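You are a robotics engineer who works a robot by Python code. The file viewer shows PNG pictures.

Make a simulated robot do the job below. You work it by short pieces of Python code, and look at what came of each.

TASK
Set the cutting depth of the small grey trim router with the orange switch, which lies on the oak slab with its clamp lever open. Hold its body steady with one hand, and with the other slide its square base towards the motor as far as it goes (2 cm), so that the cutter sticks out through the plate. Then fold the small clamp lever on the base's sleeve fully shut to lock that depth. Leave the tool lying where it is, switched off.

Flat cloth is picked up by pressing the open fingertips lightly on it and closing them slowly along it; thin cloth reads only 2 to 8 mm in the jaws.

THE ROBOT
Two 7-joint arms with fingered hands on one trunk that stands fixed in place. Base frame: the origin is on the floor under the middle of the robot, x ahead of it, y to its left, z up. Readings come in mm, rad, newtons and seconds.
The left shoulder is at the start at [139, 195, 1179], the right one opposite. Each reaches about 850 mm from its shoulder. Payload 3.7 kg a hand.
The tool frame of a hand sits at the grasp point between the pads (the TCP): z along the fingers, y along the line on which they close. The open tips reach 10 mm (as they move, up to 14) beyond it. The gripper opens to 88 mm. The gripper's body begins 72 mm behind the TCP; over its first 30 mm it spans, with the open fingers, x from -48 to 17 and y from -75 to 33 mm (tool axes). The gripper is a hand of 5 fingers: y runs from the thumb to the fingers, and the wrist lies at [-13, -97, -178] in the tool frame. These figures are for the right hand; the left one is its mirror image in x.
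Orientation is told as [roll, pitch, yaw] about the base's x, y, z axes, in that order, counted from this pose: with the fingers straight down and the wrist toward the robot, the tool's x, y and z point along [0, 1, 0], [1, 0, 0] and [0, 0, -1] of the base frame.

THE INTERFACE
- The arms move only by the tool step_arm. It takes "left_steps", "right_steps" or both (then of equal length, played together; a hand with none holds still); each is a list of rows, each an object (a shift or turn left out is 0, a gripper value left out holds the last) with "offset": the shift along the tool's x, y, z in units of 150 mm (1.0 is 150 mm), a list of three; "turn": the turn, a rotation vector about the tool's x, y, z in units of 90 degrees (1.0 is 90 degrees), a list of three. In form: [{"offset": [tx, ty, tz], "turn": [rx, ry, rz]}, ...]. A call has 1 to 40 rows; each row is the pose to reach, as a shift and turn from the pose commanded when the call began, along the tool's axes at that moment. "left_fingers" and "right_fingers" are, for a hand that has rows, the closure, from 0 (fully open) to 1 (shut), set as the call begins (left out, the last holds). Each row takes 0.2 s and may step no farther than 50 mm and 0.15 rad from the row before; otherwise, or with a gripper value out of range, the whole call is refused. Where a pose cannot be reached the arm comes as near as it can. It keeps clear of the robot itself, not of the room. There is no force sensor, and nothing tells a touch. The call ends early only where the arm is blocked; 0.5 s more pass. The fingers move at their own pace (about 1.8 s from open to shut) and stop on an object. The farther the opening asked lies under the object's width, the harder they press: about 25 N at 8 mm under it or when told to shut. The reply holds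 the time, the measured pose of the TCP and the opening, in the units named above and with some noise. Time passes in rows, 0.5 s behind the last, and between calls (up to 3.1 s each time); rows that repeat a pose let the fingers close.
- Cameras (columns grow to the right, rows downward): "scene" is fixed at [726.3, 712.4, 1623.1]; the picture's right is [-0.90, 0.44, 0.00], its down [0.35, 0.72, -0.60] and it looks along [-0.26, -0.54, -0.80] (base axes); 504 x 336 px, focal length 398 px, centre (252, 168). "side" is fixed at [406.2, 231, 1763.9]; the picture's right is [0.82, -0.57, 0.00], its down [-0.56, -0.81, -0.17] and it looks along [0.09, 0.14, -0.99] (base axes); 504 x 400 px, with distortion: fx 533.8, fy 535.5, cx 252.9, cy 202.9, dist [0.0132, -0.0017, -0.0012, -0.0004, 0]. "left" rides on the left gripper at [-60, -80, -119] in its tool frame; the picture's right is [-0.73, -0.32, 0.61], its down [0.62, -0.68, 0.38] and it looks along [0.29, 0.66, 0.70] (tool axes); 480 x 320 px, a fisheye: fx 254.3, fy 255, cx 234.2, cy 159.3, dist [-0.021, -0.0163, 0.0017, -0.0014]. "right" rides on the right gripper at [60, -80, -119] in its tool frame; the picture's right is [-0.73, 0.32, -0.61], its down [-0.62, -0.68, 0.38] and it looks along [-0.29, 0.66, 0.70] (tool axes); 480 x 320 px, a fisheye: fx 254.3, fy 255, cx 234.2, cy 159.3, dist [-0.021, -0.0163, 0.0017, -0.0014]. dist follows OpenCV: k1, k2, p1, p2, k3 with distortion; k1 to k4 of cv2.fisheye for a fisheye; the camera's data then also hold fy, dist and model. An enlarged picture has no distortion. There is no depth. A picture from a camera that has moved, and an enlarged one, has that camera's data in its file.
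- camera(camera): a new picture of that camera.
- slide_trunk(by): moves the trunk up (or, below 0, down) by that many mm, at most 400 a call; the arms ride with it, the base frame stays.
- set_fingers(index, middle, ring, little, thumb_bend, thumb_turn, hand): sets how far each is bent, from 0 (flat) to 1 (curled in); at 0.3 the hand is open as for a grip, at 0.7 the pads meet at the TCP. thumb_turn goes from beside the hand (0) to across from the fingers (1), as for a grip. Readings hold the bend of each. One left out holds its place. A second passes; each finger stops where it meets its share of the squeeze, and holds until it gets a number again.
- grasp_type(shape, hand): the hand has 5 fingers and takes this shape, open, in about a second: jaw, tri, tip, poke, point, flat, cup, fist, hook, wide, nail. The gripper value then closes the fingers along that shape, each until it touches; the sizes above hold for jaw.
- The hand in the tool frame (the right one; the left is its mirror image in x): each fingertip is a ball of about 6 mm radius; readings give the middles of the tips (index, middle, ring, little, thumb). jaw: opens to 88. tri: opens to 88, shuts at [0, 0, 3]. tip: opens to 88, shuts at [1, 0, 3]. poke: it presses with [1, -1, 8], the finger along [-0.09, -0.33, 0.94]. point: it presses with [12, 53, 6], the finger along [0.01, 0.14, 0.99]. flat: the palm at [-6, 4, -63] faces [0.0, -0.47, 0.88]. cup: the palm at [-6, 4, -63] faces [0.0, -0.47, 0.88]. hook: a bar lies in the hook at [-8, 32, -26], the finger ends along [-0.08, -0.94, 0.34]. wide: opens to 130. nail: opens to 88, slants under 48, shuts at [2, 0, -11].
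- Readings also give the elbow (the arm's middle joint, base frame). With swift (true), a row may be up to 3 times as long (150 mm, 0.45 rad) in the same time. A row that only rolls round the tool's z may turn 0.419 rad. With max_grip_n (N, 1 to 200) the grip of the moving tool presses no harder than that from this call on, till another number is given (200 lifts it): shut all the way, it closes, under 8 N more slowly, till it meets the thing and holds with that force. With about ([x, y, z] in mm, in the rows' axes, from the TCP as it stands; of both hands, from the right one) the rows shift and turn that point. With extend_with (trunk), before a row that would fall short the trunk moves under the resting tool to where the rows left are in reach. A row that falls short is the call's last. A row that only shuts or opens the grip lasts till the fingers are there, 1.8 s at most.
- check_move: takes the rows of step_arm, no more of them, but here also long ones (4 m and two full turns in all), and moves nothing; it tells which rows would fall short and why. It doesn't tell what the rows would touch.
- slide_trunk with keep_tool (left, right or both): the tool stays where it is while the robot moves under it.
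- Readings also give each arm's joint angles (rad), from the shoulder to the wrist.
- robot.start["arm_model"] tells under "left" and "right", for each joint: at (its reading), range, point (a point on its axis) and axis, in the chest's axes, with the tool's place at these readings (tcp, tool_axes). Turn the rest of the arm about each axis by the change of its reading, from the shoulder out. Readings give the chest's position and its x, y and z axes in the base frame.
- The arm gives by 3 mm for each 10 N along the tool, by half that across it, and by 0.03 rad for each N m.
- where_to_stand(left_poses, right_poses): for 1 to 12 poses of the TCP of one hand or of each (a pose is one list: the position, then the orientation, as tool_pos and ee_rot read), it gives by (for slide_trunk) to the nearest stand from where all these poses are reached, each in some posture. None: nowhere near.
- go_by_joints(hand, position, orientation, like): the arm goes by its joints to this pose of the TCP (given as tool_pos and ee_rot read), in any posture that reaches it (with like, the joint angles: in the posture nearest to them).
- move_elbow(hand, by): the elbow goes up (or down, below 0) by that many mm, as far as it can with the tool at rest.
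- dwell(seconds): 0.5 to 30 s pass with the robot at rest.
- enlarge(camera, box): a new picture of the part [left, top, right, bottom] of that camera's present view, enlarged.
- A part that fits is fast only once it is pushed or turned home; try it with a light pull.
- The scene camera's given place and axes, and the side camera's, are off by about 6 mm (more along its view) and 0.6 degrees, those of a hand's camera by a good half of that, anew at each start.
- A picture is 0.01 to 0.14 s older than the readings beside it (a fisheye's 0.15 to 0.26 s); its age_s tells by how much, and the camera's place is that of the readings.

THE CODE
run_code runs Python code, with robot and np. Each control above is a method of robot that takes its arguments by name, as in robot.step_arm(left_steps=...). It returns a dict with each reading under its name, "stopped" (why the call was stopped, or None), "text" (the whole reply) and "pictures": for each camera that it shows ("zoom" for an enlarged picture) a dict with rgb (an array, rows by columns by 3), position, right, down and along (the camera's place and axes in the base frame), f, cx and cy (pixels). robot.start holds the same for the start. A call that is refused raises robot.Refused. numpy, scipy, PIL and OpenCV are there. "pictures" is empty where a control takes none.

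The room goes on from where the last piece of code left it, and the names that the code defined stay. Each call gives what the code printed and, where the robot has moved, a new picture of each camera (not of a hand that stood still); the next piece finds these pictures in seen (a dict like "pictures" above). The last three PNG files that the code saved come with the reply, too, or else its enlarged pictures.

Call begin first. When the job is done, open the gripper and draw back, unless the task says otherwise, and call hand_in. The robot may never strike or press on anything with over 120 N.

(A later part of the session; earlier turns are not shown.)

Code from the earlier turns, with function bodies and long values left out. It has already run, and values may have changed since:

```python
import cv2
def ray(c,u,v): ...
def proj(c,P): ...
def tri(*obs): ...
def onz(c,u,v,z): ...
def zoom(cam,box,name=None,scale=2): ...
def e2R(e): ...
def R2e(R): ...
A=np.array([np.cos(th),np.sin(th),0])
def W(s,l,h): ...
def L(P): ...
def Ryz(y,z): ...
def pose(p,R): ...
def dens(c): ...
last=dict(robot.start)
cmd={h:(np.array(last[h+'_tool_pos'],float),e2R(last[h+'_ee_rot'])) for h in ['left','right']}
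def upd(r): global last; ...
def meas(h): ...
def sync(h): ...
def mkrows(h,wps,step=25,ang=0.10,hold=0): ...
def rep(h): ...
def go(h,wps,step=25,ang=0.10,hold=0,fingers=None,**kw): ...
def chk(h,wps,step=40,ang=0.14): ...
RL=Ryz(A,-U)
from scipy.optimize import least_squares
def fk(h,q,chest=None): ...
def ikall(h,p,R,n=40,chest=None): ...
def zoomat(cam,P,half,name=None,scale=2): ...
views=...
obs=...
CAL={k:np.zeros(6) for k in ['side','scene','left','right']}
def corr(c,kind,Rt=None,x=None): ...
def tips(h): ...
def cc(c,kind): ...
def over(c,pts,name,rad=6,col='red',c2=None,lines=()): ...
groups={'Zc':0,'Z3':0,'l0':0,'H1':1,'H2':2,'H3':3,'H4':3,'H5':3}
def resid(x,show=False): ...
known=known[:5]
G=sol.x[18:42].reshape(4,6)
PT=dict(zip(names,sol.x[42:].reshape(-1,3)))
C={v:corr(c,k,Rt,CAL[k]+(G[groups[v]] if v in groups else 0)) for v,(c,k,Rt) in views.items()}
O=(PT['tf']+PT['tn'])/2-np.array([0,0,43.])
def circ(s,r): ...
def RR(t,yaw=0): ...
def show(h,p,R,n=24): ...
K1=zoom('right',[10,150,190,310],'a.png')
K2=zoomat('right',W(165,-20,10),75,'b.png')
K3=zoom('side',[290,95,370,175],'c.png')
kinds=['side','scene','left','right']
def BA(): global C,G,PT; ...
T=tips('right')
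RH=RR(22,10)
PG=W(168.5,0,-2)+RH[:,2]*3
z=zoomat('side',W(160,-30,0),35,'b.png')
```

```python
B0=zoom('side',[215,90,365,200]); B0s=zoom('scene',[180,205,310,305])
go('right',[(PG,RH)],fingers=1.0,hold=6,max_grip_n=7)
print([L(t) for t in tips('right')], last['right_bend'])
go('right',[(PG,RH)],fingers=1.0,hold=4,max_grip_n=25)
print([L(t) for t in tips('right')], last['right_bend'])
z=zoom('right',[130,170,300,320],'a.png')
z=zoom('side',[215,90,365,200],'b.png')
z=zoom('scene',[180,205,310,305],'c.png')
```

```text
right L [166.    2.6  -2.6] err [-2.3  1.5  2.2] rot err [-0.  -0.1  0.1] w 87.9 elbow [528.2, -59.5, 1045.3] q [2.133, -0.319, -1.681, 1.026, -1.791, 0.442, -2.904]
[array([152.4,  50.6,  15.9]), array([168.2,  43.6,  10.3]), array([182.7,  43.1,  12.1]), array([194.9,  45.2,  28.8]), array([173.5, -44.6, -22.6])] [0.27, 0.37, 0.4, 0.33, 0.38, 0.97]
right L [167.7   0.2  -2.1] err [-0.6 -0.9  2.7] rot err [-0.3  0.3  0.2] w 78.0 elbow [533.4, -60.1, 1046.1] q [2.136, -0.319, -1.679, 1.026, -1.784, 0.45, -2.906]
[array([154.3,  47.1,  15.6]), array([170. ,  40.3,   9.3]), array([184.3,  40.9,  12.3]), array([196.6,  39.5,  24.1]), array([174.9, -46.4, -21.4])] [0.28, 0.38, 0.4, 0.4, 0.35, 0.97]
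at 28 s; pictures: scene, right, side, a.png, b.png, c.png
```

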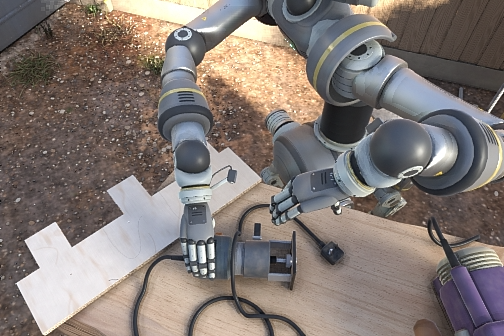

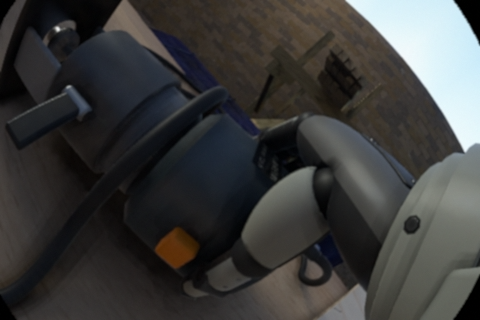

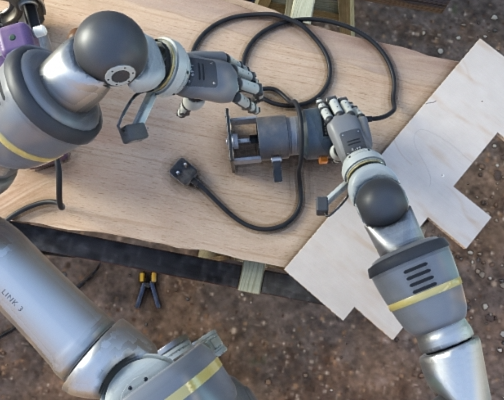

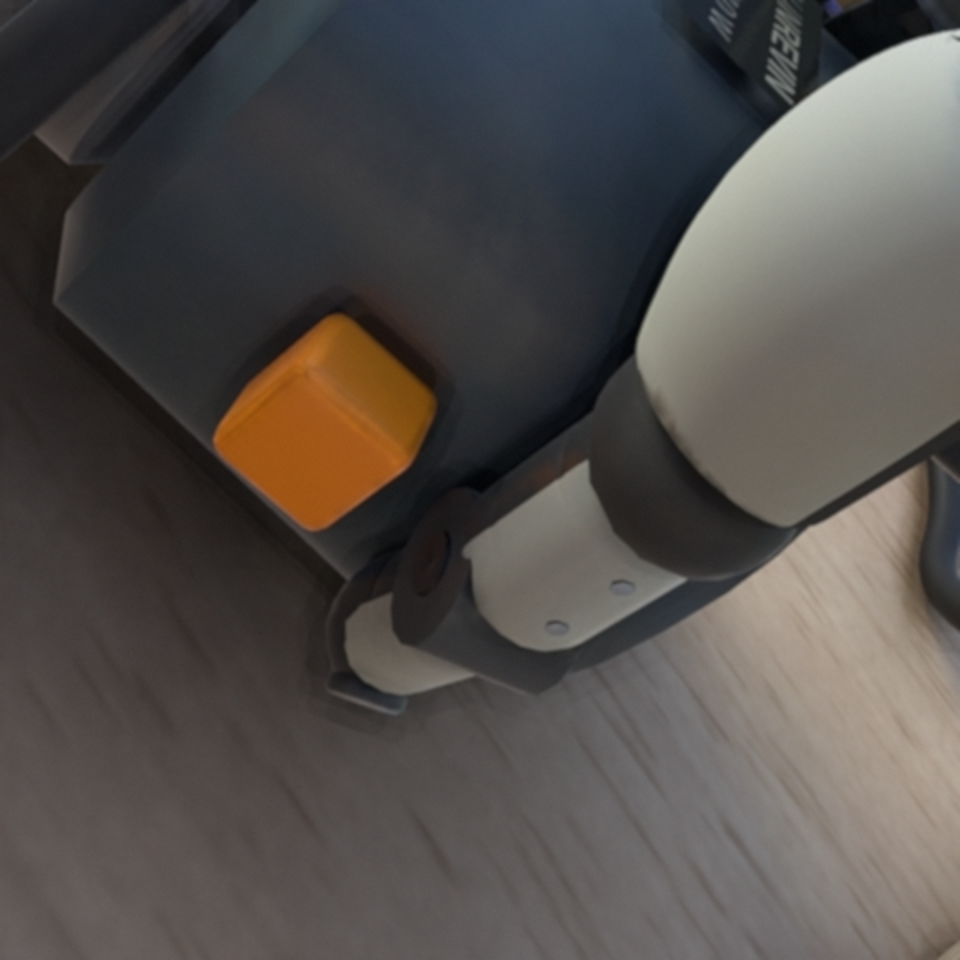

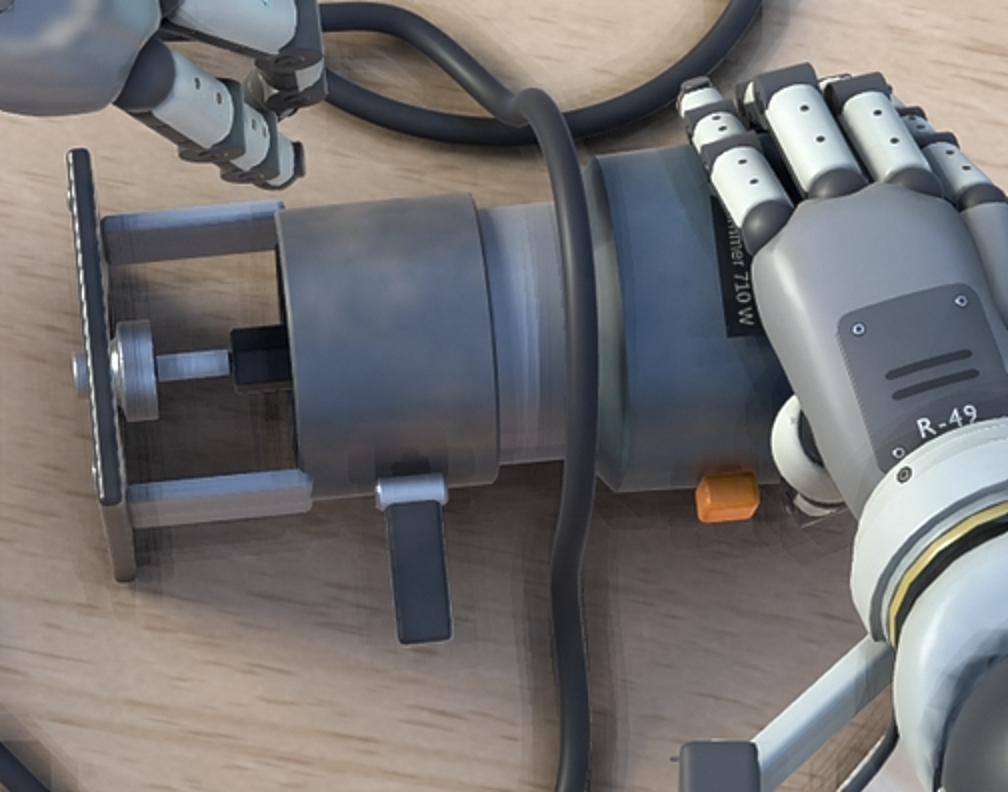

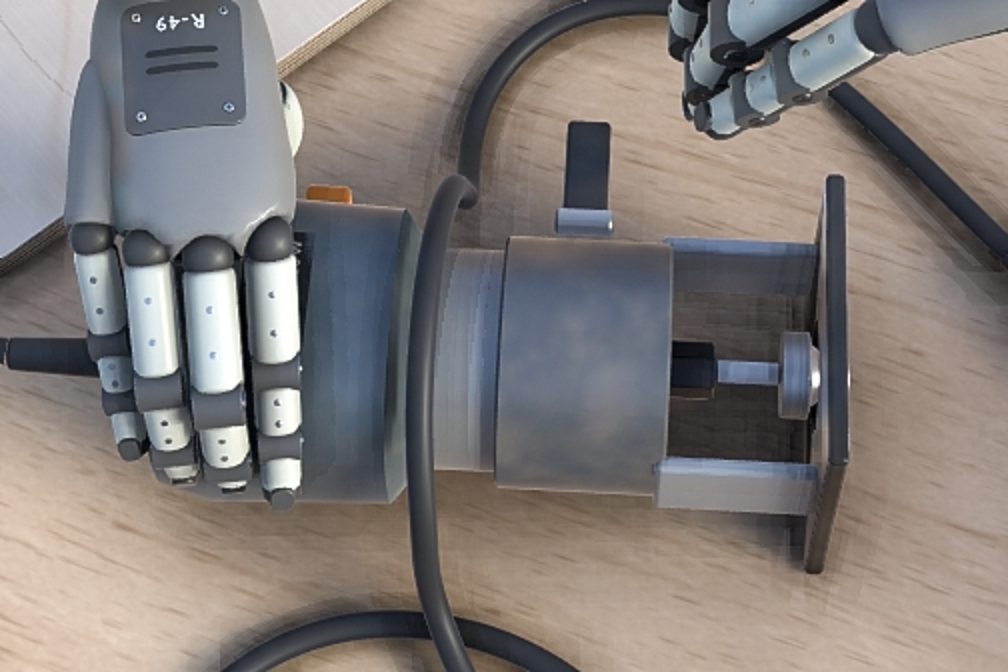

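```python
sync('left')
go('left',[(W(0,-6,140),RL)],step=15,fingers=0.55,hold=1)
go('left',[(W(0,-6,100),RL)],step=15)
print([L(t) for t in tips('left')])
```

```text
left L [  2.5  -5.8 139.1] err [ 2.5  0.2 -0.9] rot err [-0.2  0.  -0. ] w 38.5 elbow [152.8, 520.5, 1076.6] q [-0.874, 1.272, 1.944, 1.976, 1.957, -1.365, -0.34]
left L [  1.   -4.7 100.1] err [1.  1.3 0.1] rot err [-0.2  0.  -0. ] w 38.7 elbow [143.0, 520.9, 1068.7] q [-0.817, 1.23, 1.77, 2.016, 1.913, -1.271, -0.382]
[array([26. , -9.2, 96.3]), array([26. ,  3.8, 96.9]), array([ 26.9,  18. , 100.1]), array([ 29.4,  31.1, 109.3]), array([-26.5,  -4.9,  96.1])]
at 31 s; pictures: scene, left, side
```

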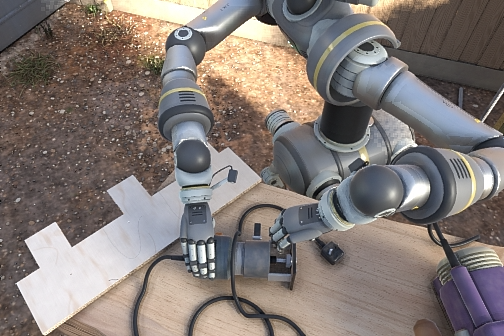

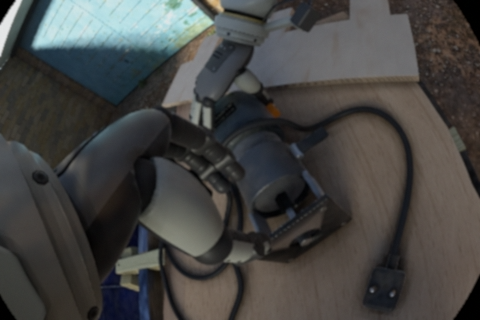

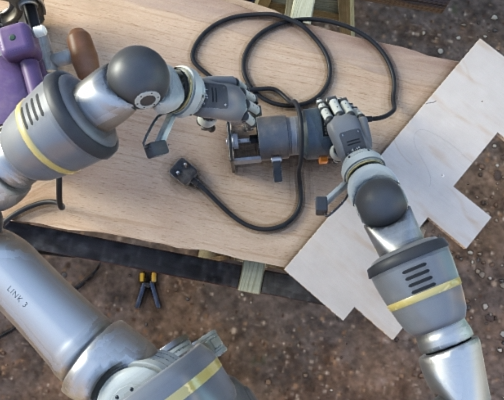

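```python
OB=np.array([[302,622,993.],[290,580,993],[278,548,975],[327,710,1000],[260,610,985],[340,600,950],[400,683,985]])
def clear(q):
    pts=fk('left',q)[2]; out=[]
    for P in OB:
        a,b=pts[4],pts[5]; t=np.clip((P-a)@(b-a)/((b-a)@(b-a)),-.2,1); out.append(np.linalg.norm(P-a-t*(b-a)))
    return np.round(out),pts[3].round(),pts[4].round(),pts[5].round()
print(clear(last['left_joint angles']))
r=robot.move_elbow(hand='left',by=40); upd(r); print(r['stopped']); rep('left'); sync('left')
print(clear(last['left_joint angles']))
go('left',[(W(-1,-7,62),RL)],step=10)
print(clear(last['left_joint angles']))
print([L(t) for t in tips('left')])
z=zoom('left',[170,130,370,320],'a.png')
z=zoom('scene',[230,205,360,305],'b.png')
```

```text
(array([151., 127., 133., 217., 138., 188., 225.]), array([ 140.,  518., 1069.]), array([ 235.,  537., 1101.]), array([ 434.,  514., 1162.]))
None
left L [ -0.6  -4.8 100.4] err [-0.6  1.2  0.4] rot err [-0.2  0.  -0. ] w 38.7 elbow [130.3, 514.5, 1105.6] q [-1.157, 1.196, 1.995, 2.016, 2.004, -1.145, -0.436]
(array([173., 152., 160., 232., 165., 208., 235.]), array([ 130.,  514., 1107.]), array([ 229.,  534., 1128.]), array([ 434.,  513., 1163.]))
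left L [-1.3 -8.5 62.2] err [-0.3 -1.5  0.2] rot err [-0.2  0.   0. ] w 38.7 elbow [124.8, 514.6, 1091.3] q [-1.052, 1.176, 1.817, 2.056, 1.946, -1.079, -0.452]
(array([151., 127., 134., 217., 144., 180., 213.]), array([ 126.,  513., 1090.]), array([ 226.,  533., 1103.]), array([ 433.,  512., 1123.]))
[array([ 23.7, -13. ,  58.4]), array([23.7, -0. , 59. ]), array([24.6, 14.2, 62.2]), array([27.1, 27.3, 71.4]), array([-28.8,  -8.7,  58.2])]
at 34 s; pictures: scene, left, side, a.png, b.png
```

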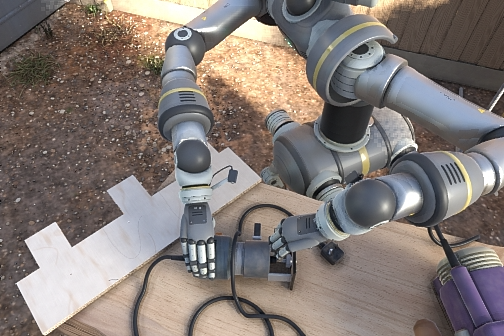

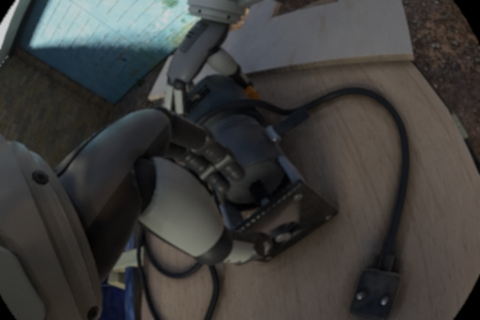

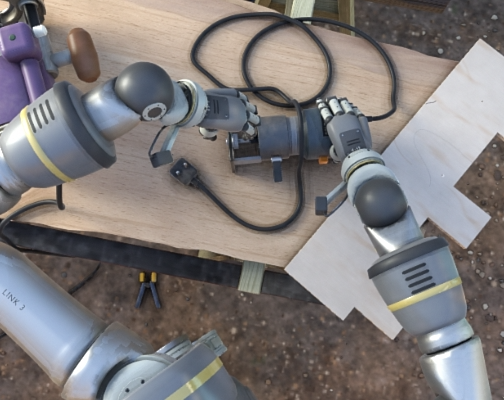

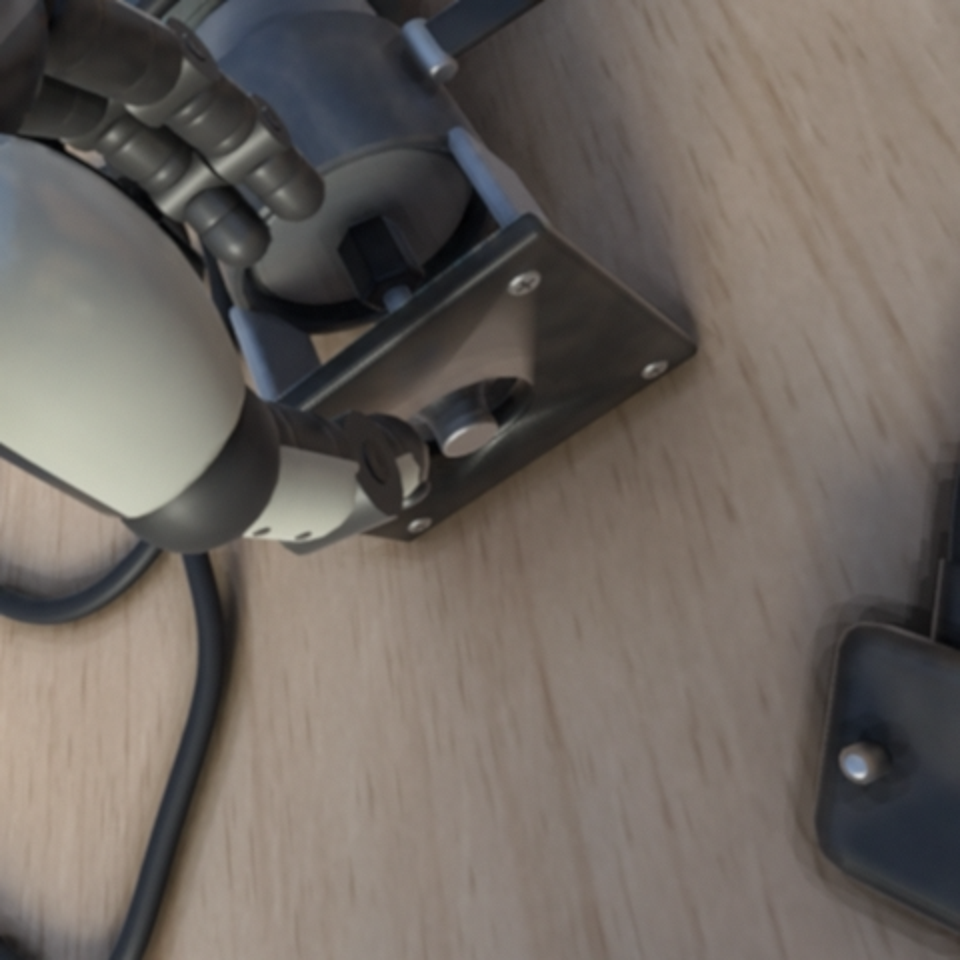

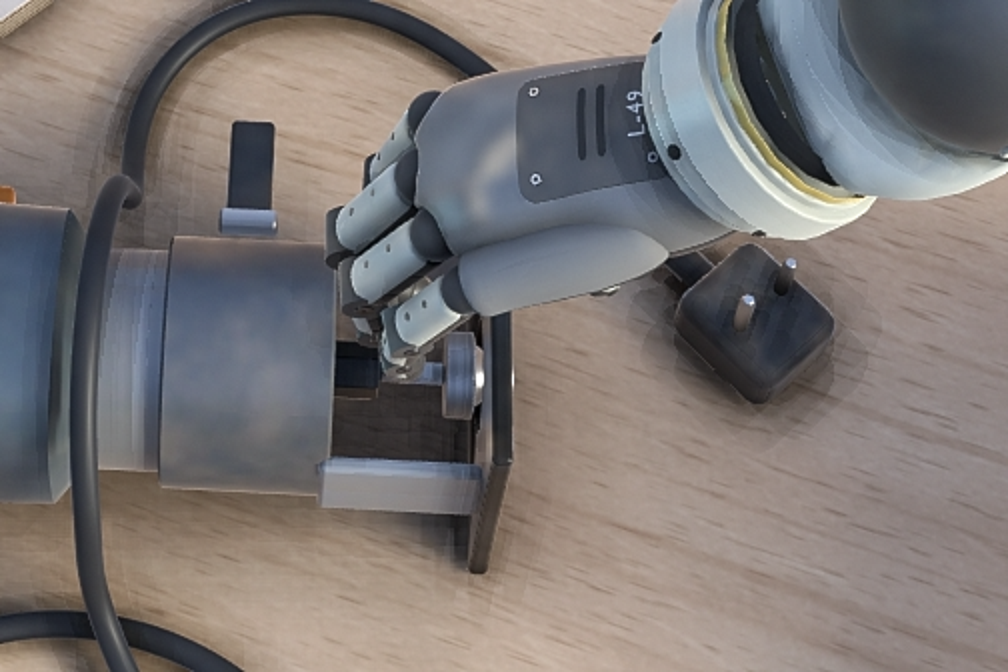

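```python
go('left',[(W(1,-6,32),RL)],step=8)
print(clear(last['left_joint angles']))
go('left',[(W(1,-6,32),RL)],fingers=1.0,hold=4,max_grip_n=20)
print([L(t) for t in tips('left')],last['left_bend']); rep('right')
z=zoom('left',[200,110,380,290],'a.png')
z=zoom('scene',[200,205,330,305],'b.png')
z=zoom('side',[200,90,350,200],'c.png')
```

```text
left L [ 1.8 -9.  31.2] err [ 0.8 -3.  -0.8] rot err [-0.2  0.  -0. ] w 38.7 elbow [126.8, 514.9, 1074.8] q [-0.916, 1.185, 1.623, 2.065, 1.869, -1.047, -0.454]
(array([133., 105., 110., 205., 125., 158., 198.]), array([ 126.,  514., 1073.]), array([ 226.,  533., 1080.]), array([ 434.,  511., 1095.]))
left L [ 2.  -9.3 31.3] err [ 1.  -3.3 -0.7] rot err [ 0.  -0.1 -0.2] w 0.4 elbow [126.8, 514.9, 1074.8] q [-0.918, 1.185, 1.625, 2.068, 1.864, -1.044, -0.45]
[array([  5.1, -13.7,  27.8]), array([ 5.8, -0.1, 28.9]), array([ 5.2, 13. , 29.8]), array([ 5.3, 27.1, 41.1]), array([-7.6, -9.2, 29.8])] [0.7, 0.71, 0.7, 0.71, 0.67, 1.0]
right L [167.4  -0.   -1.6] err [-0.9 -1.1  3.2] rot err [-0.3  0.2 -0.4] w 79.0 elbow [528.5, -60.9, 1049.9] q [2.133, -0.323, -1.684, 1.025, -1.796, 0.449, -2.887]
at 38 s; pictures: scene, left, side, a.png, b.png, c.png
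```

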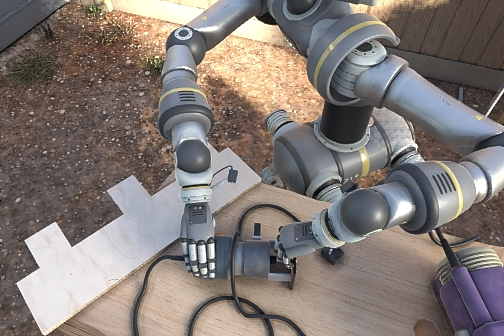

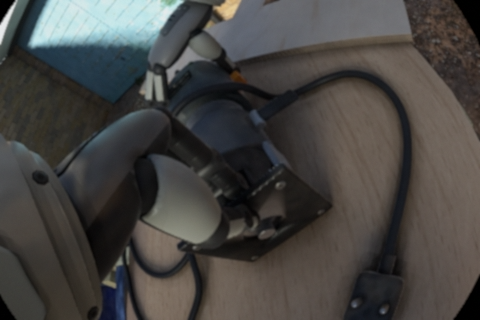

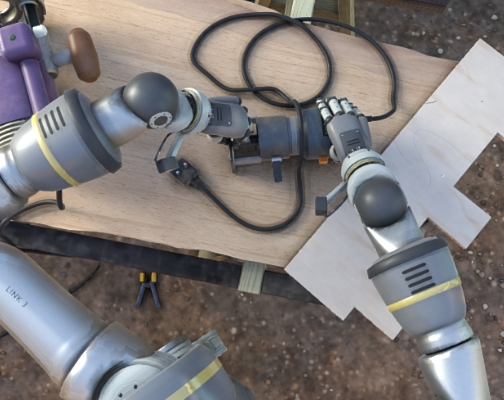

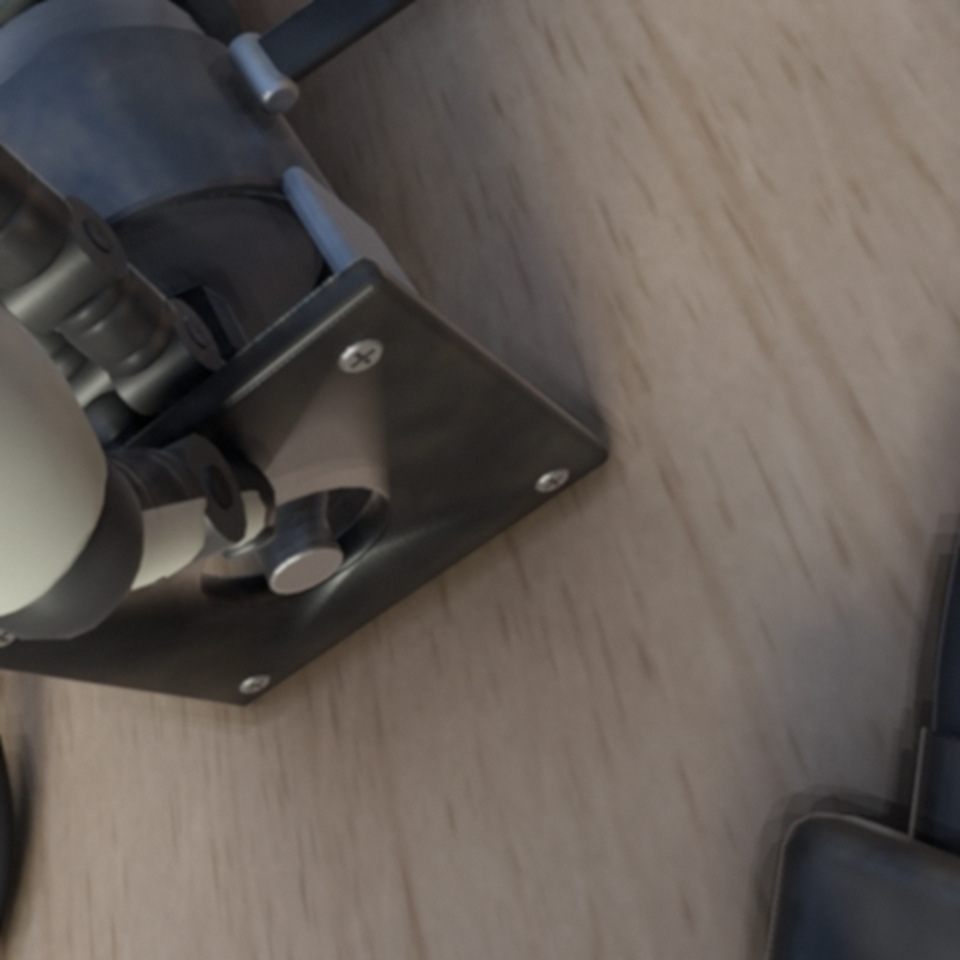

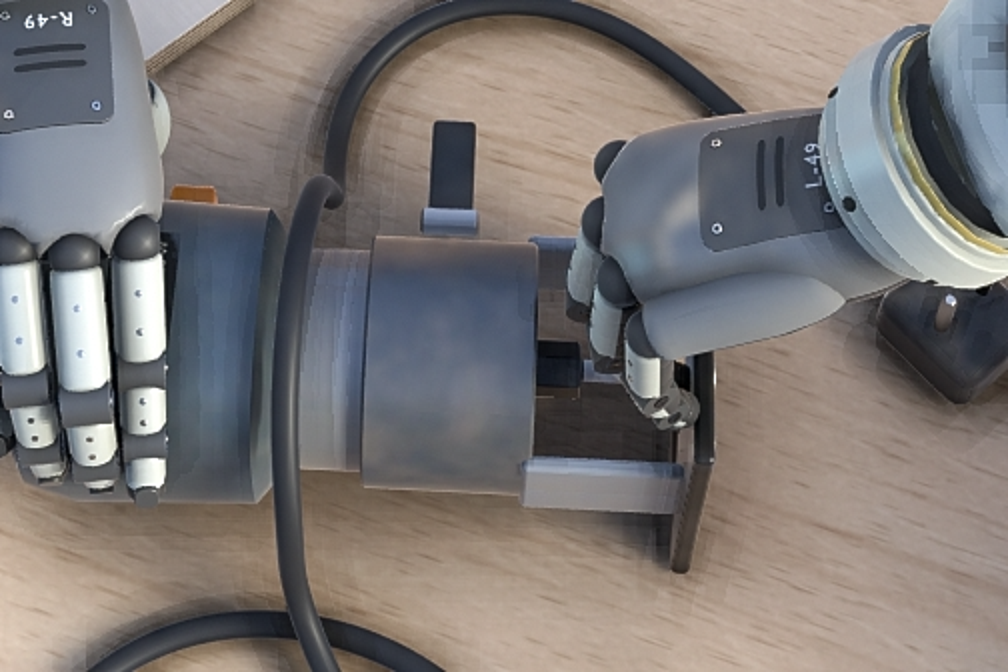

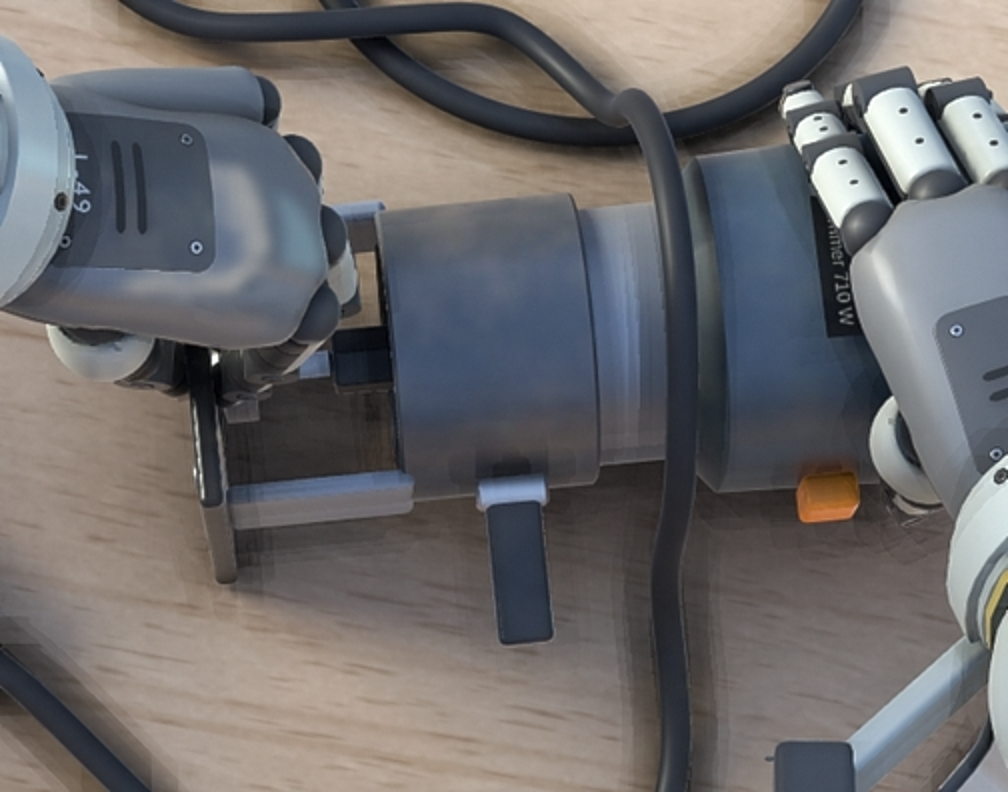

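```python
def shift(h,d,**k): return go(h,[(cmd[h][0]+d,None)],**k)
def look():
    global Y1,Y2,Y3
    Y1=zoom('right',[0,0,220,220],'a.png')
    Y2=zoom('scene',[200,205,330,305],'b.png')
    Y3=zoom('side',[200,90,350,200],'c.png')
look(); Y0=(Y1,Y2,Y3)
shift('left',A*12,step=2)
print([L(t) for t in tips('left')],last['left_bend']); rep('right')
look()
```

```text
left L [11.  -6.3 30.6] err [-2.  -0.3 -1.4] rot err [ 0.3  0.4 -0.2] w 0.4 elbow [137.8, 517.0, 1063.9] q [-0.834, 1.22, 1.567, 2.056, 1.831, -1.077, -0.417]
[array([ 13.7, -10.9,  27.4]), array([15. ,  3.1, 27.3]), array([13.1, 17.3, 30.6]), array([14.1, 30.3, 40.9]), array([ 0.2, -6.3, 28.1])] [0.71, 0.71, 0.71, 0.72, 0.67, 1.0]
right L [167.1   0.3  -0.4] err [-1.2 -0.8  4.4] rot err [-0.3  0.1 -0.6] w 79.6 elbow [528.5, -60.9, 1049.9] q [2.135, -0.323, -1.684, 1.023, -1.798, 0.449, -2.885]
at 39 s; pictures: scene, left, side, a.png, b.png, c.png
```

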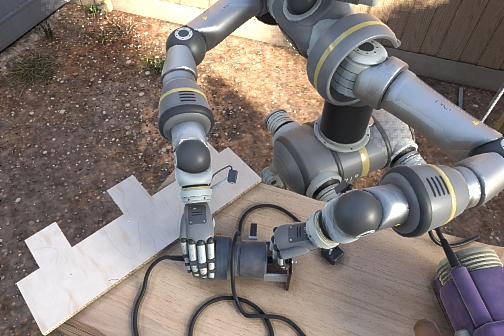

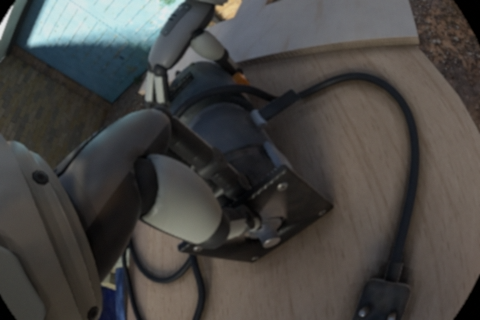

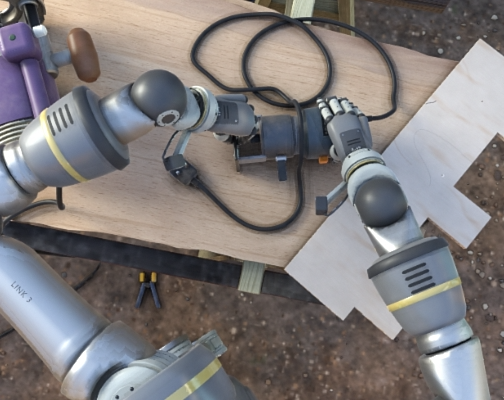

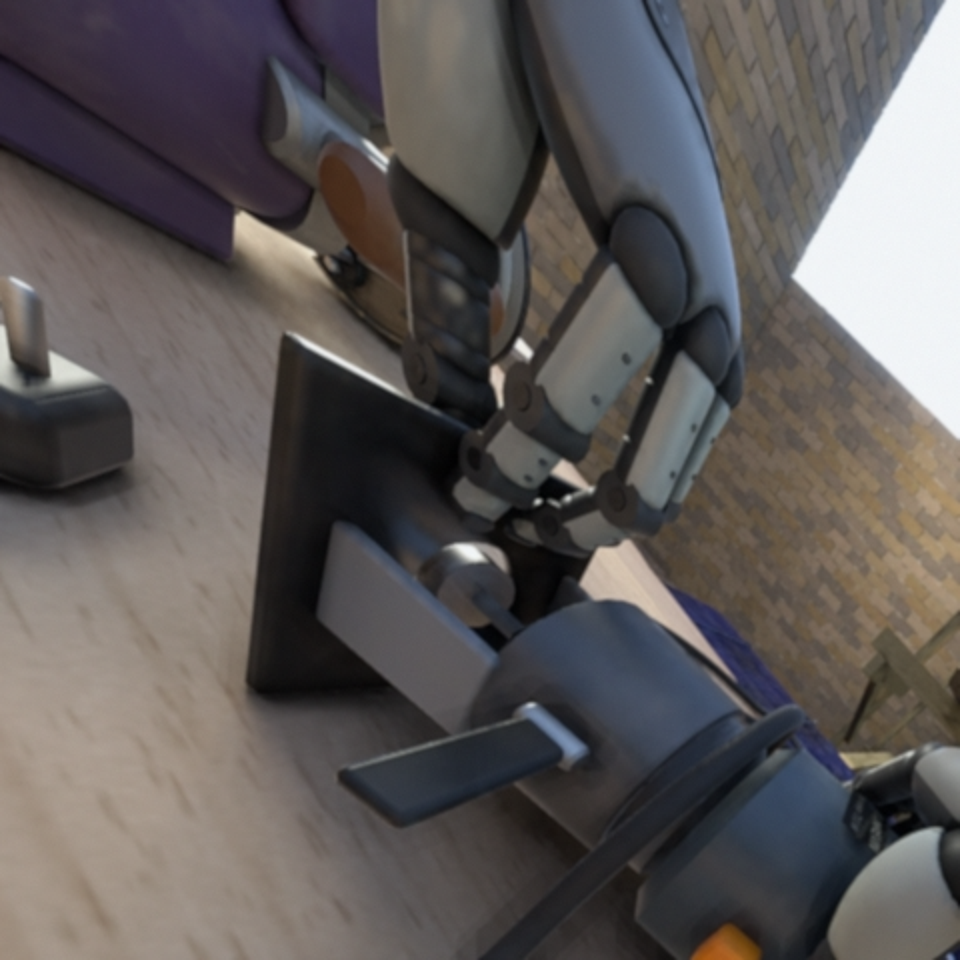

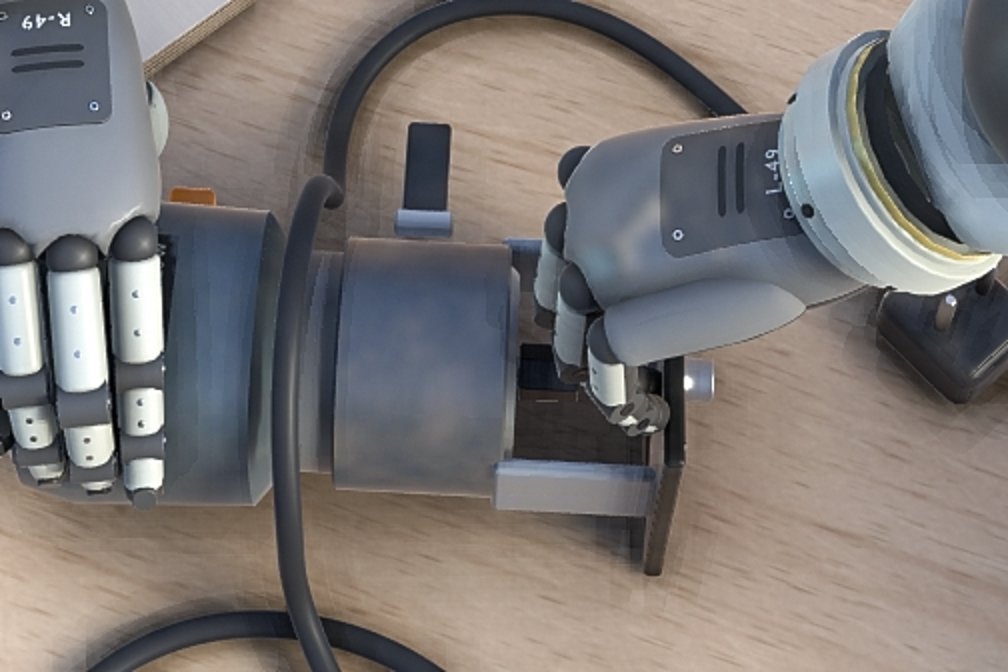

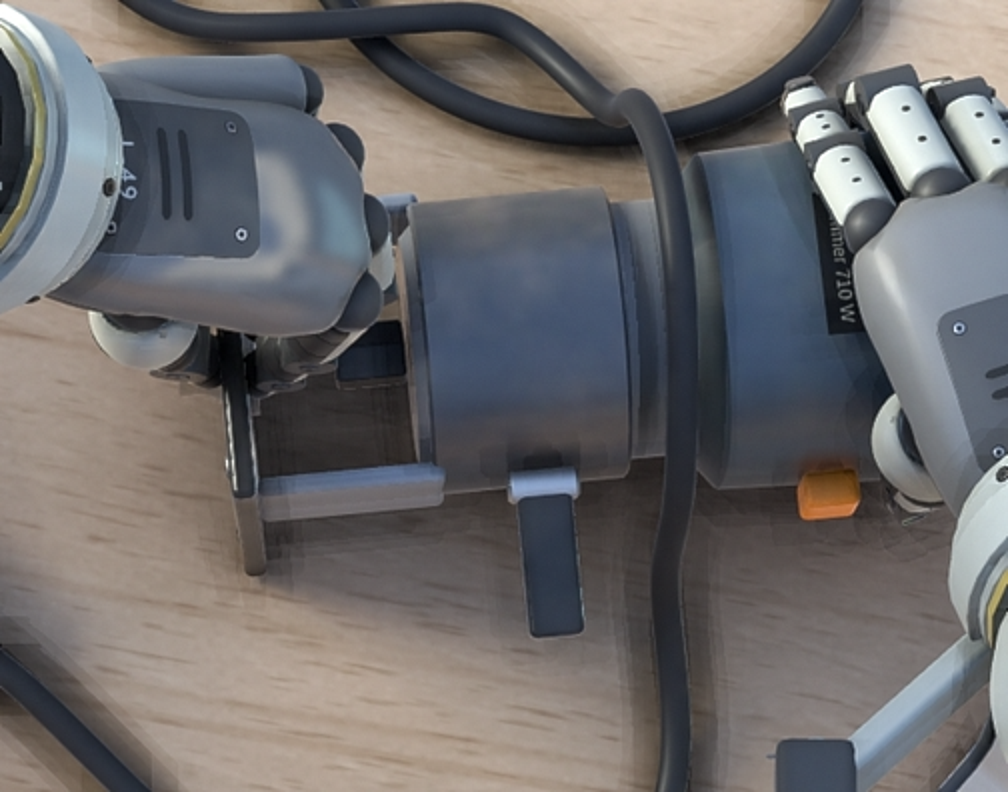

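```python
print(clear(last['left_joint angles']))
shift('left',A*13,step=2)
print(clear(last['left_joint angles']))
print([L(t) for t in tips('left')],last['left_bend']); rep('right')
look()
def track(Ya,Yb,box):
    a=cv2.cvtColor(Ya['rgb'],cv2.COLOR_RGB2GRAY).astype(np.float32); b=cv2.cvtColor(Yb['rgb'],cv2.COLOR_RGB2GRAY).astype(np.float32)
    x0,y0,x1,y1=box; t=a[y0:y1,x0:x1]; m=cv2.matchTemplate(b,t,cv2.TM_CCOEFF_NORMED); _,sc_,_,loc=cv2.minMaxLoc(m)
    return np.array([loc[0]-x0,loc[1]-y0]),round(sc_,2)
def travel():
    lv=track(Y0[2],Y3,(470,470,565,650)); sw=track(Y0[2],Y3,(785,462,868,530))
    k=np.linalg.norm(L(onz(cc(Y3,'side'),600,560,890))-L(onz(cc(Y3,'side'),500,560,890)))/100
    print('lever',lv,'switch',sw,'mm/px',round(k,4),'travel',round(float((lv[0]-sw[0])@np.array([0.996,-0.09]))*k,1))
travel()
```

```text
(array([129., 100., 104., 203., 119., 154., 198.]), array([ 137.,  518., 1064.]), array([ 238.,  534., 1074.]), array([ 444.,  506., 1095.]))
left L [23.1 -6.9 30.7] err [-2.9 -0.9 -1.3] rot err [-0.   0.3  0.3] w 0.4 elbow [148.3, 518.6, 1066.3] q [-0.833, 1.255, 1.562, 2.049, 1.81, -1.065, -0.38]
(array([127.,  99., 103., 202., 117., 154., 199.]), array([ 148.,  521., 1065.]), array([ 250.,  534., 1075.]), array([ 455.,  501., 1095.]))
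[array([ 22.9, -17.2,  28.5]), array([25. ,  1.2, 28.5]), array([23.8, 15.6, 30.6]), array([24.2, 28.2, 42. ]), array([11.6, -7.7, 28.1])] [0.71, 0.72, 0.71, 0.72, 0.66, 1.0]
right L [167.4   0.3  -0.3] err [-0.9 -0.8  4.5] rot err [-0.1  0.1 -0.4] w 79.5 elbow [529.1, -62.1, 1047.2] q [2.135, -0.321, -1.682, 1.023, -1.794, 0.447, -2.89]
lever (array([ 77, -11]), 0.92) switch (array([ 3, -4]), 0.99) mm/px 0.2482 travel 18.4
at 41 s; pictures: scene, left, side, a.png, b.png, c.png
```

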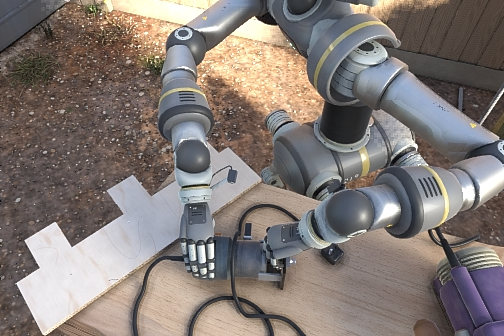

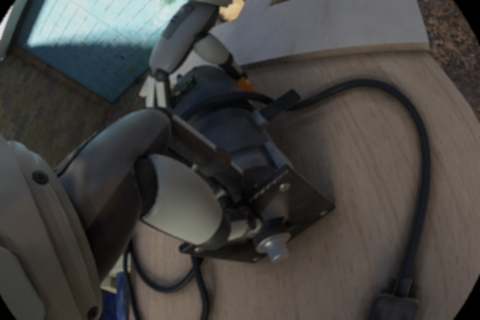

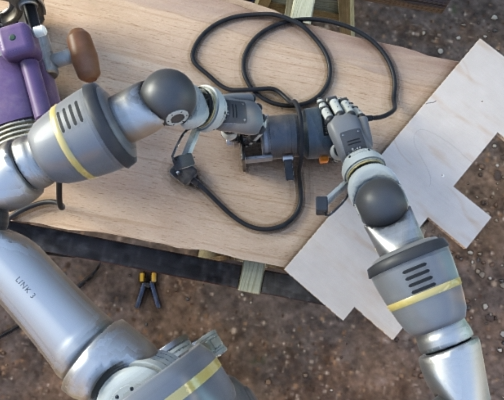

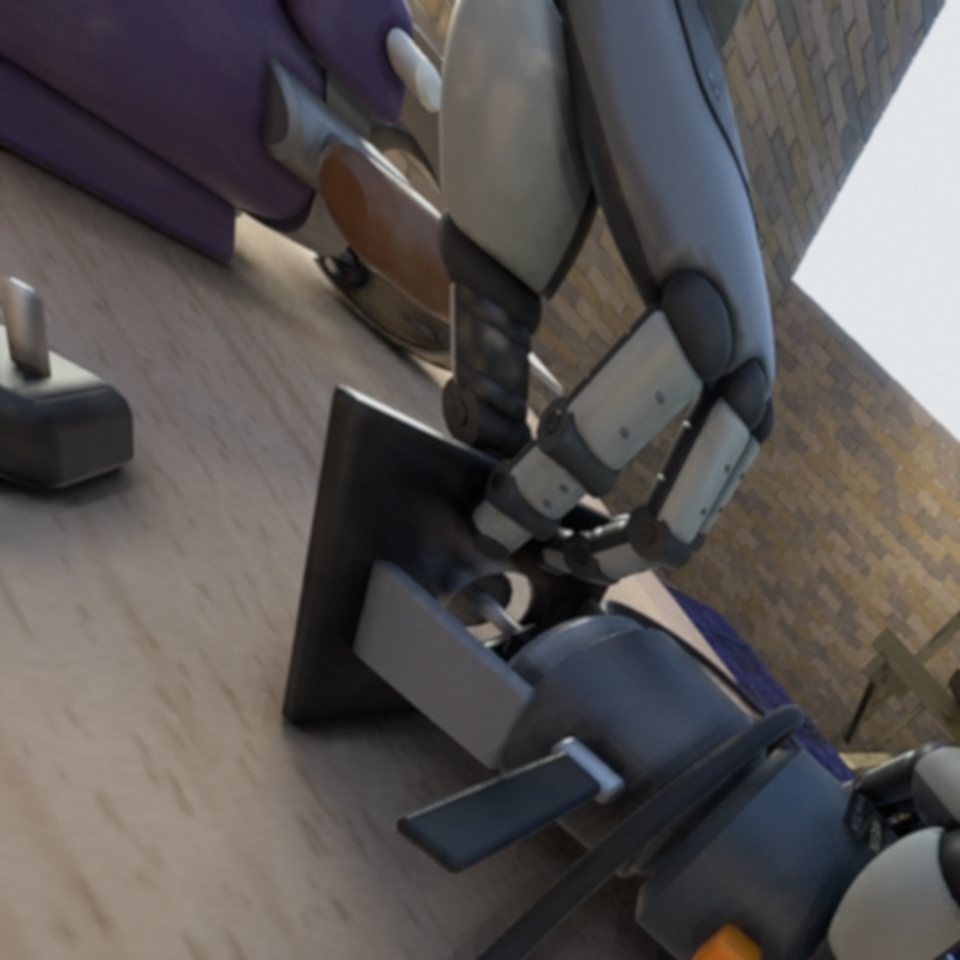

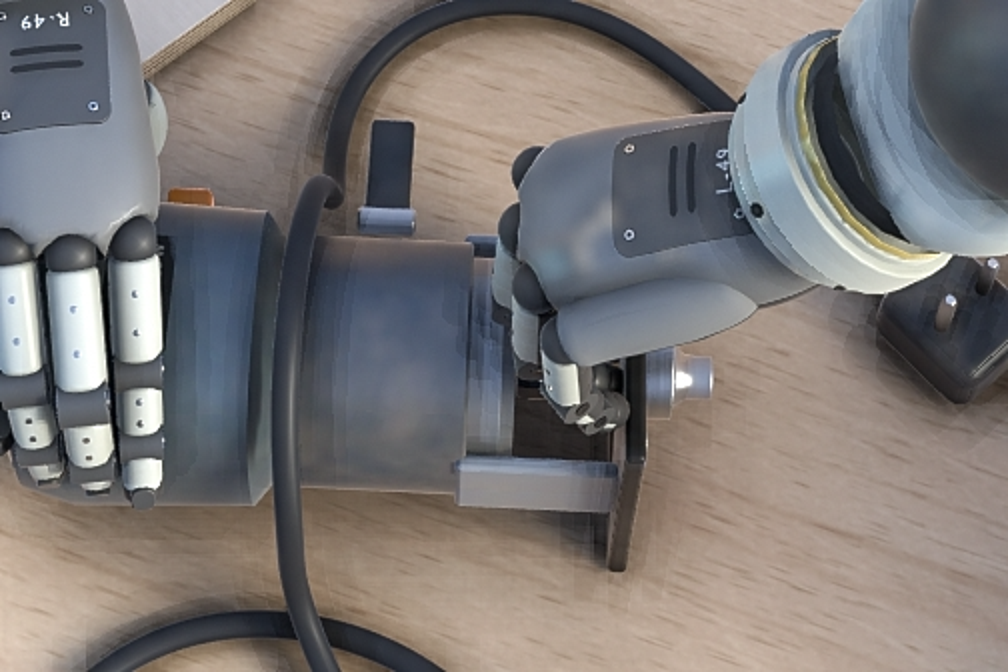

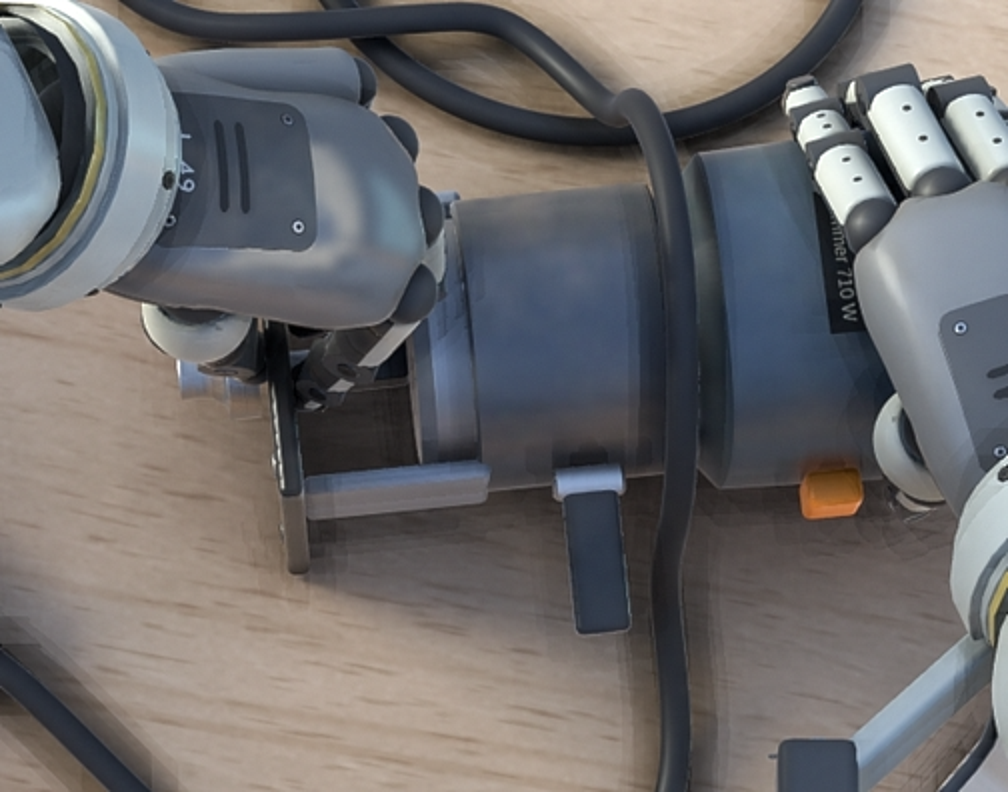

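```python
for i in range(2):
    shift('left',A*3,step=1.5,hold=1); rep('right')
    look(); travel()
print([L(t) for t in tips('left')],last['left_bend'])
```

```text
left L [26.8 -6.7 30.9] err [-2.2 -0.7 -1.1] rot err [0.1 0.6 0.1] w 0.4 elbow [152.2, 520.3, 1065.0] q [-0.833, 1.265, 1.559, 2.047, 1.808, -1.066, -0.374]
right L [170.   -0.2  -1.1] err [ 1.7 -1.3  3.7] rot err [-0.1  0.2 -0.5] w 80.0 elbow [530.5, -60.6, 1050.0] q [2.133, -0.319, -1.682, 1.021, -1.794, 0.445, -2.89]
lever (array([ 87, -12]), 0.91) switch (array([ 7, -4]), 0.99) mm/px 0.2482 travel 20.0
left L [28.9 -6.3 29.3] err [-3.1 -0.3 -2.7] rot err [0.  0.6 0.4] w 0.4 elbow [155.3, 523.2, 1066.8] q [-0.831, 1.272, 1.557, 2.046, 1.801, -1.063, -0.365]
right L [170.6   1.   -1.1] err [ 2.3 -0.1  3.7] rot err [-0.1  0.2 -0.7] w 79.9 elbow [529.3, -62.4, 1046.2] q [2.133, -0.318, -1.682, 1.021, -1.792, 0.447, -2.892]
lever (array([ 93, -13]), 0.88) switch (array([13, -5]), 0.99) mm/px 0.2482 travel 20.0
[array([ 27.7, -14.6,  26.9]), array([30.7,  3. , 28.8]), array([29.2, 16.4, 29.8]), array([29.2, 28.5, 40.9]), array([15.8, -7.4, 26.4])] [0.71, 0.72, 0.72, 0.73, 0.65, 1.0]
at 43 s; pictures: scene, left, side, a.png, b.png, c.png
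```

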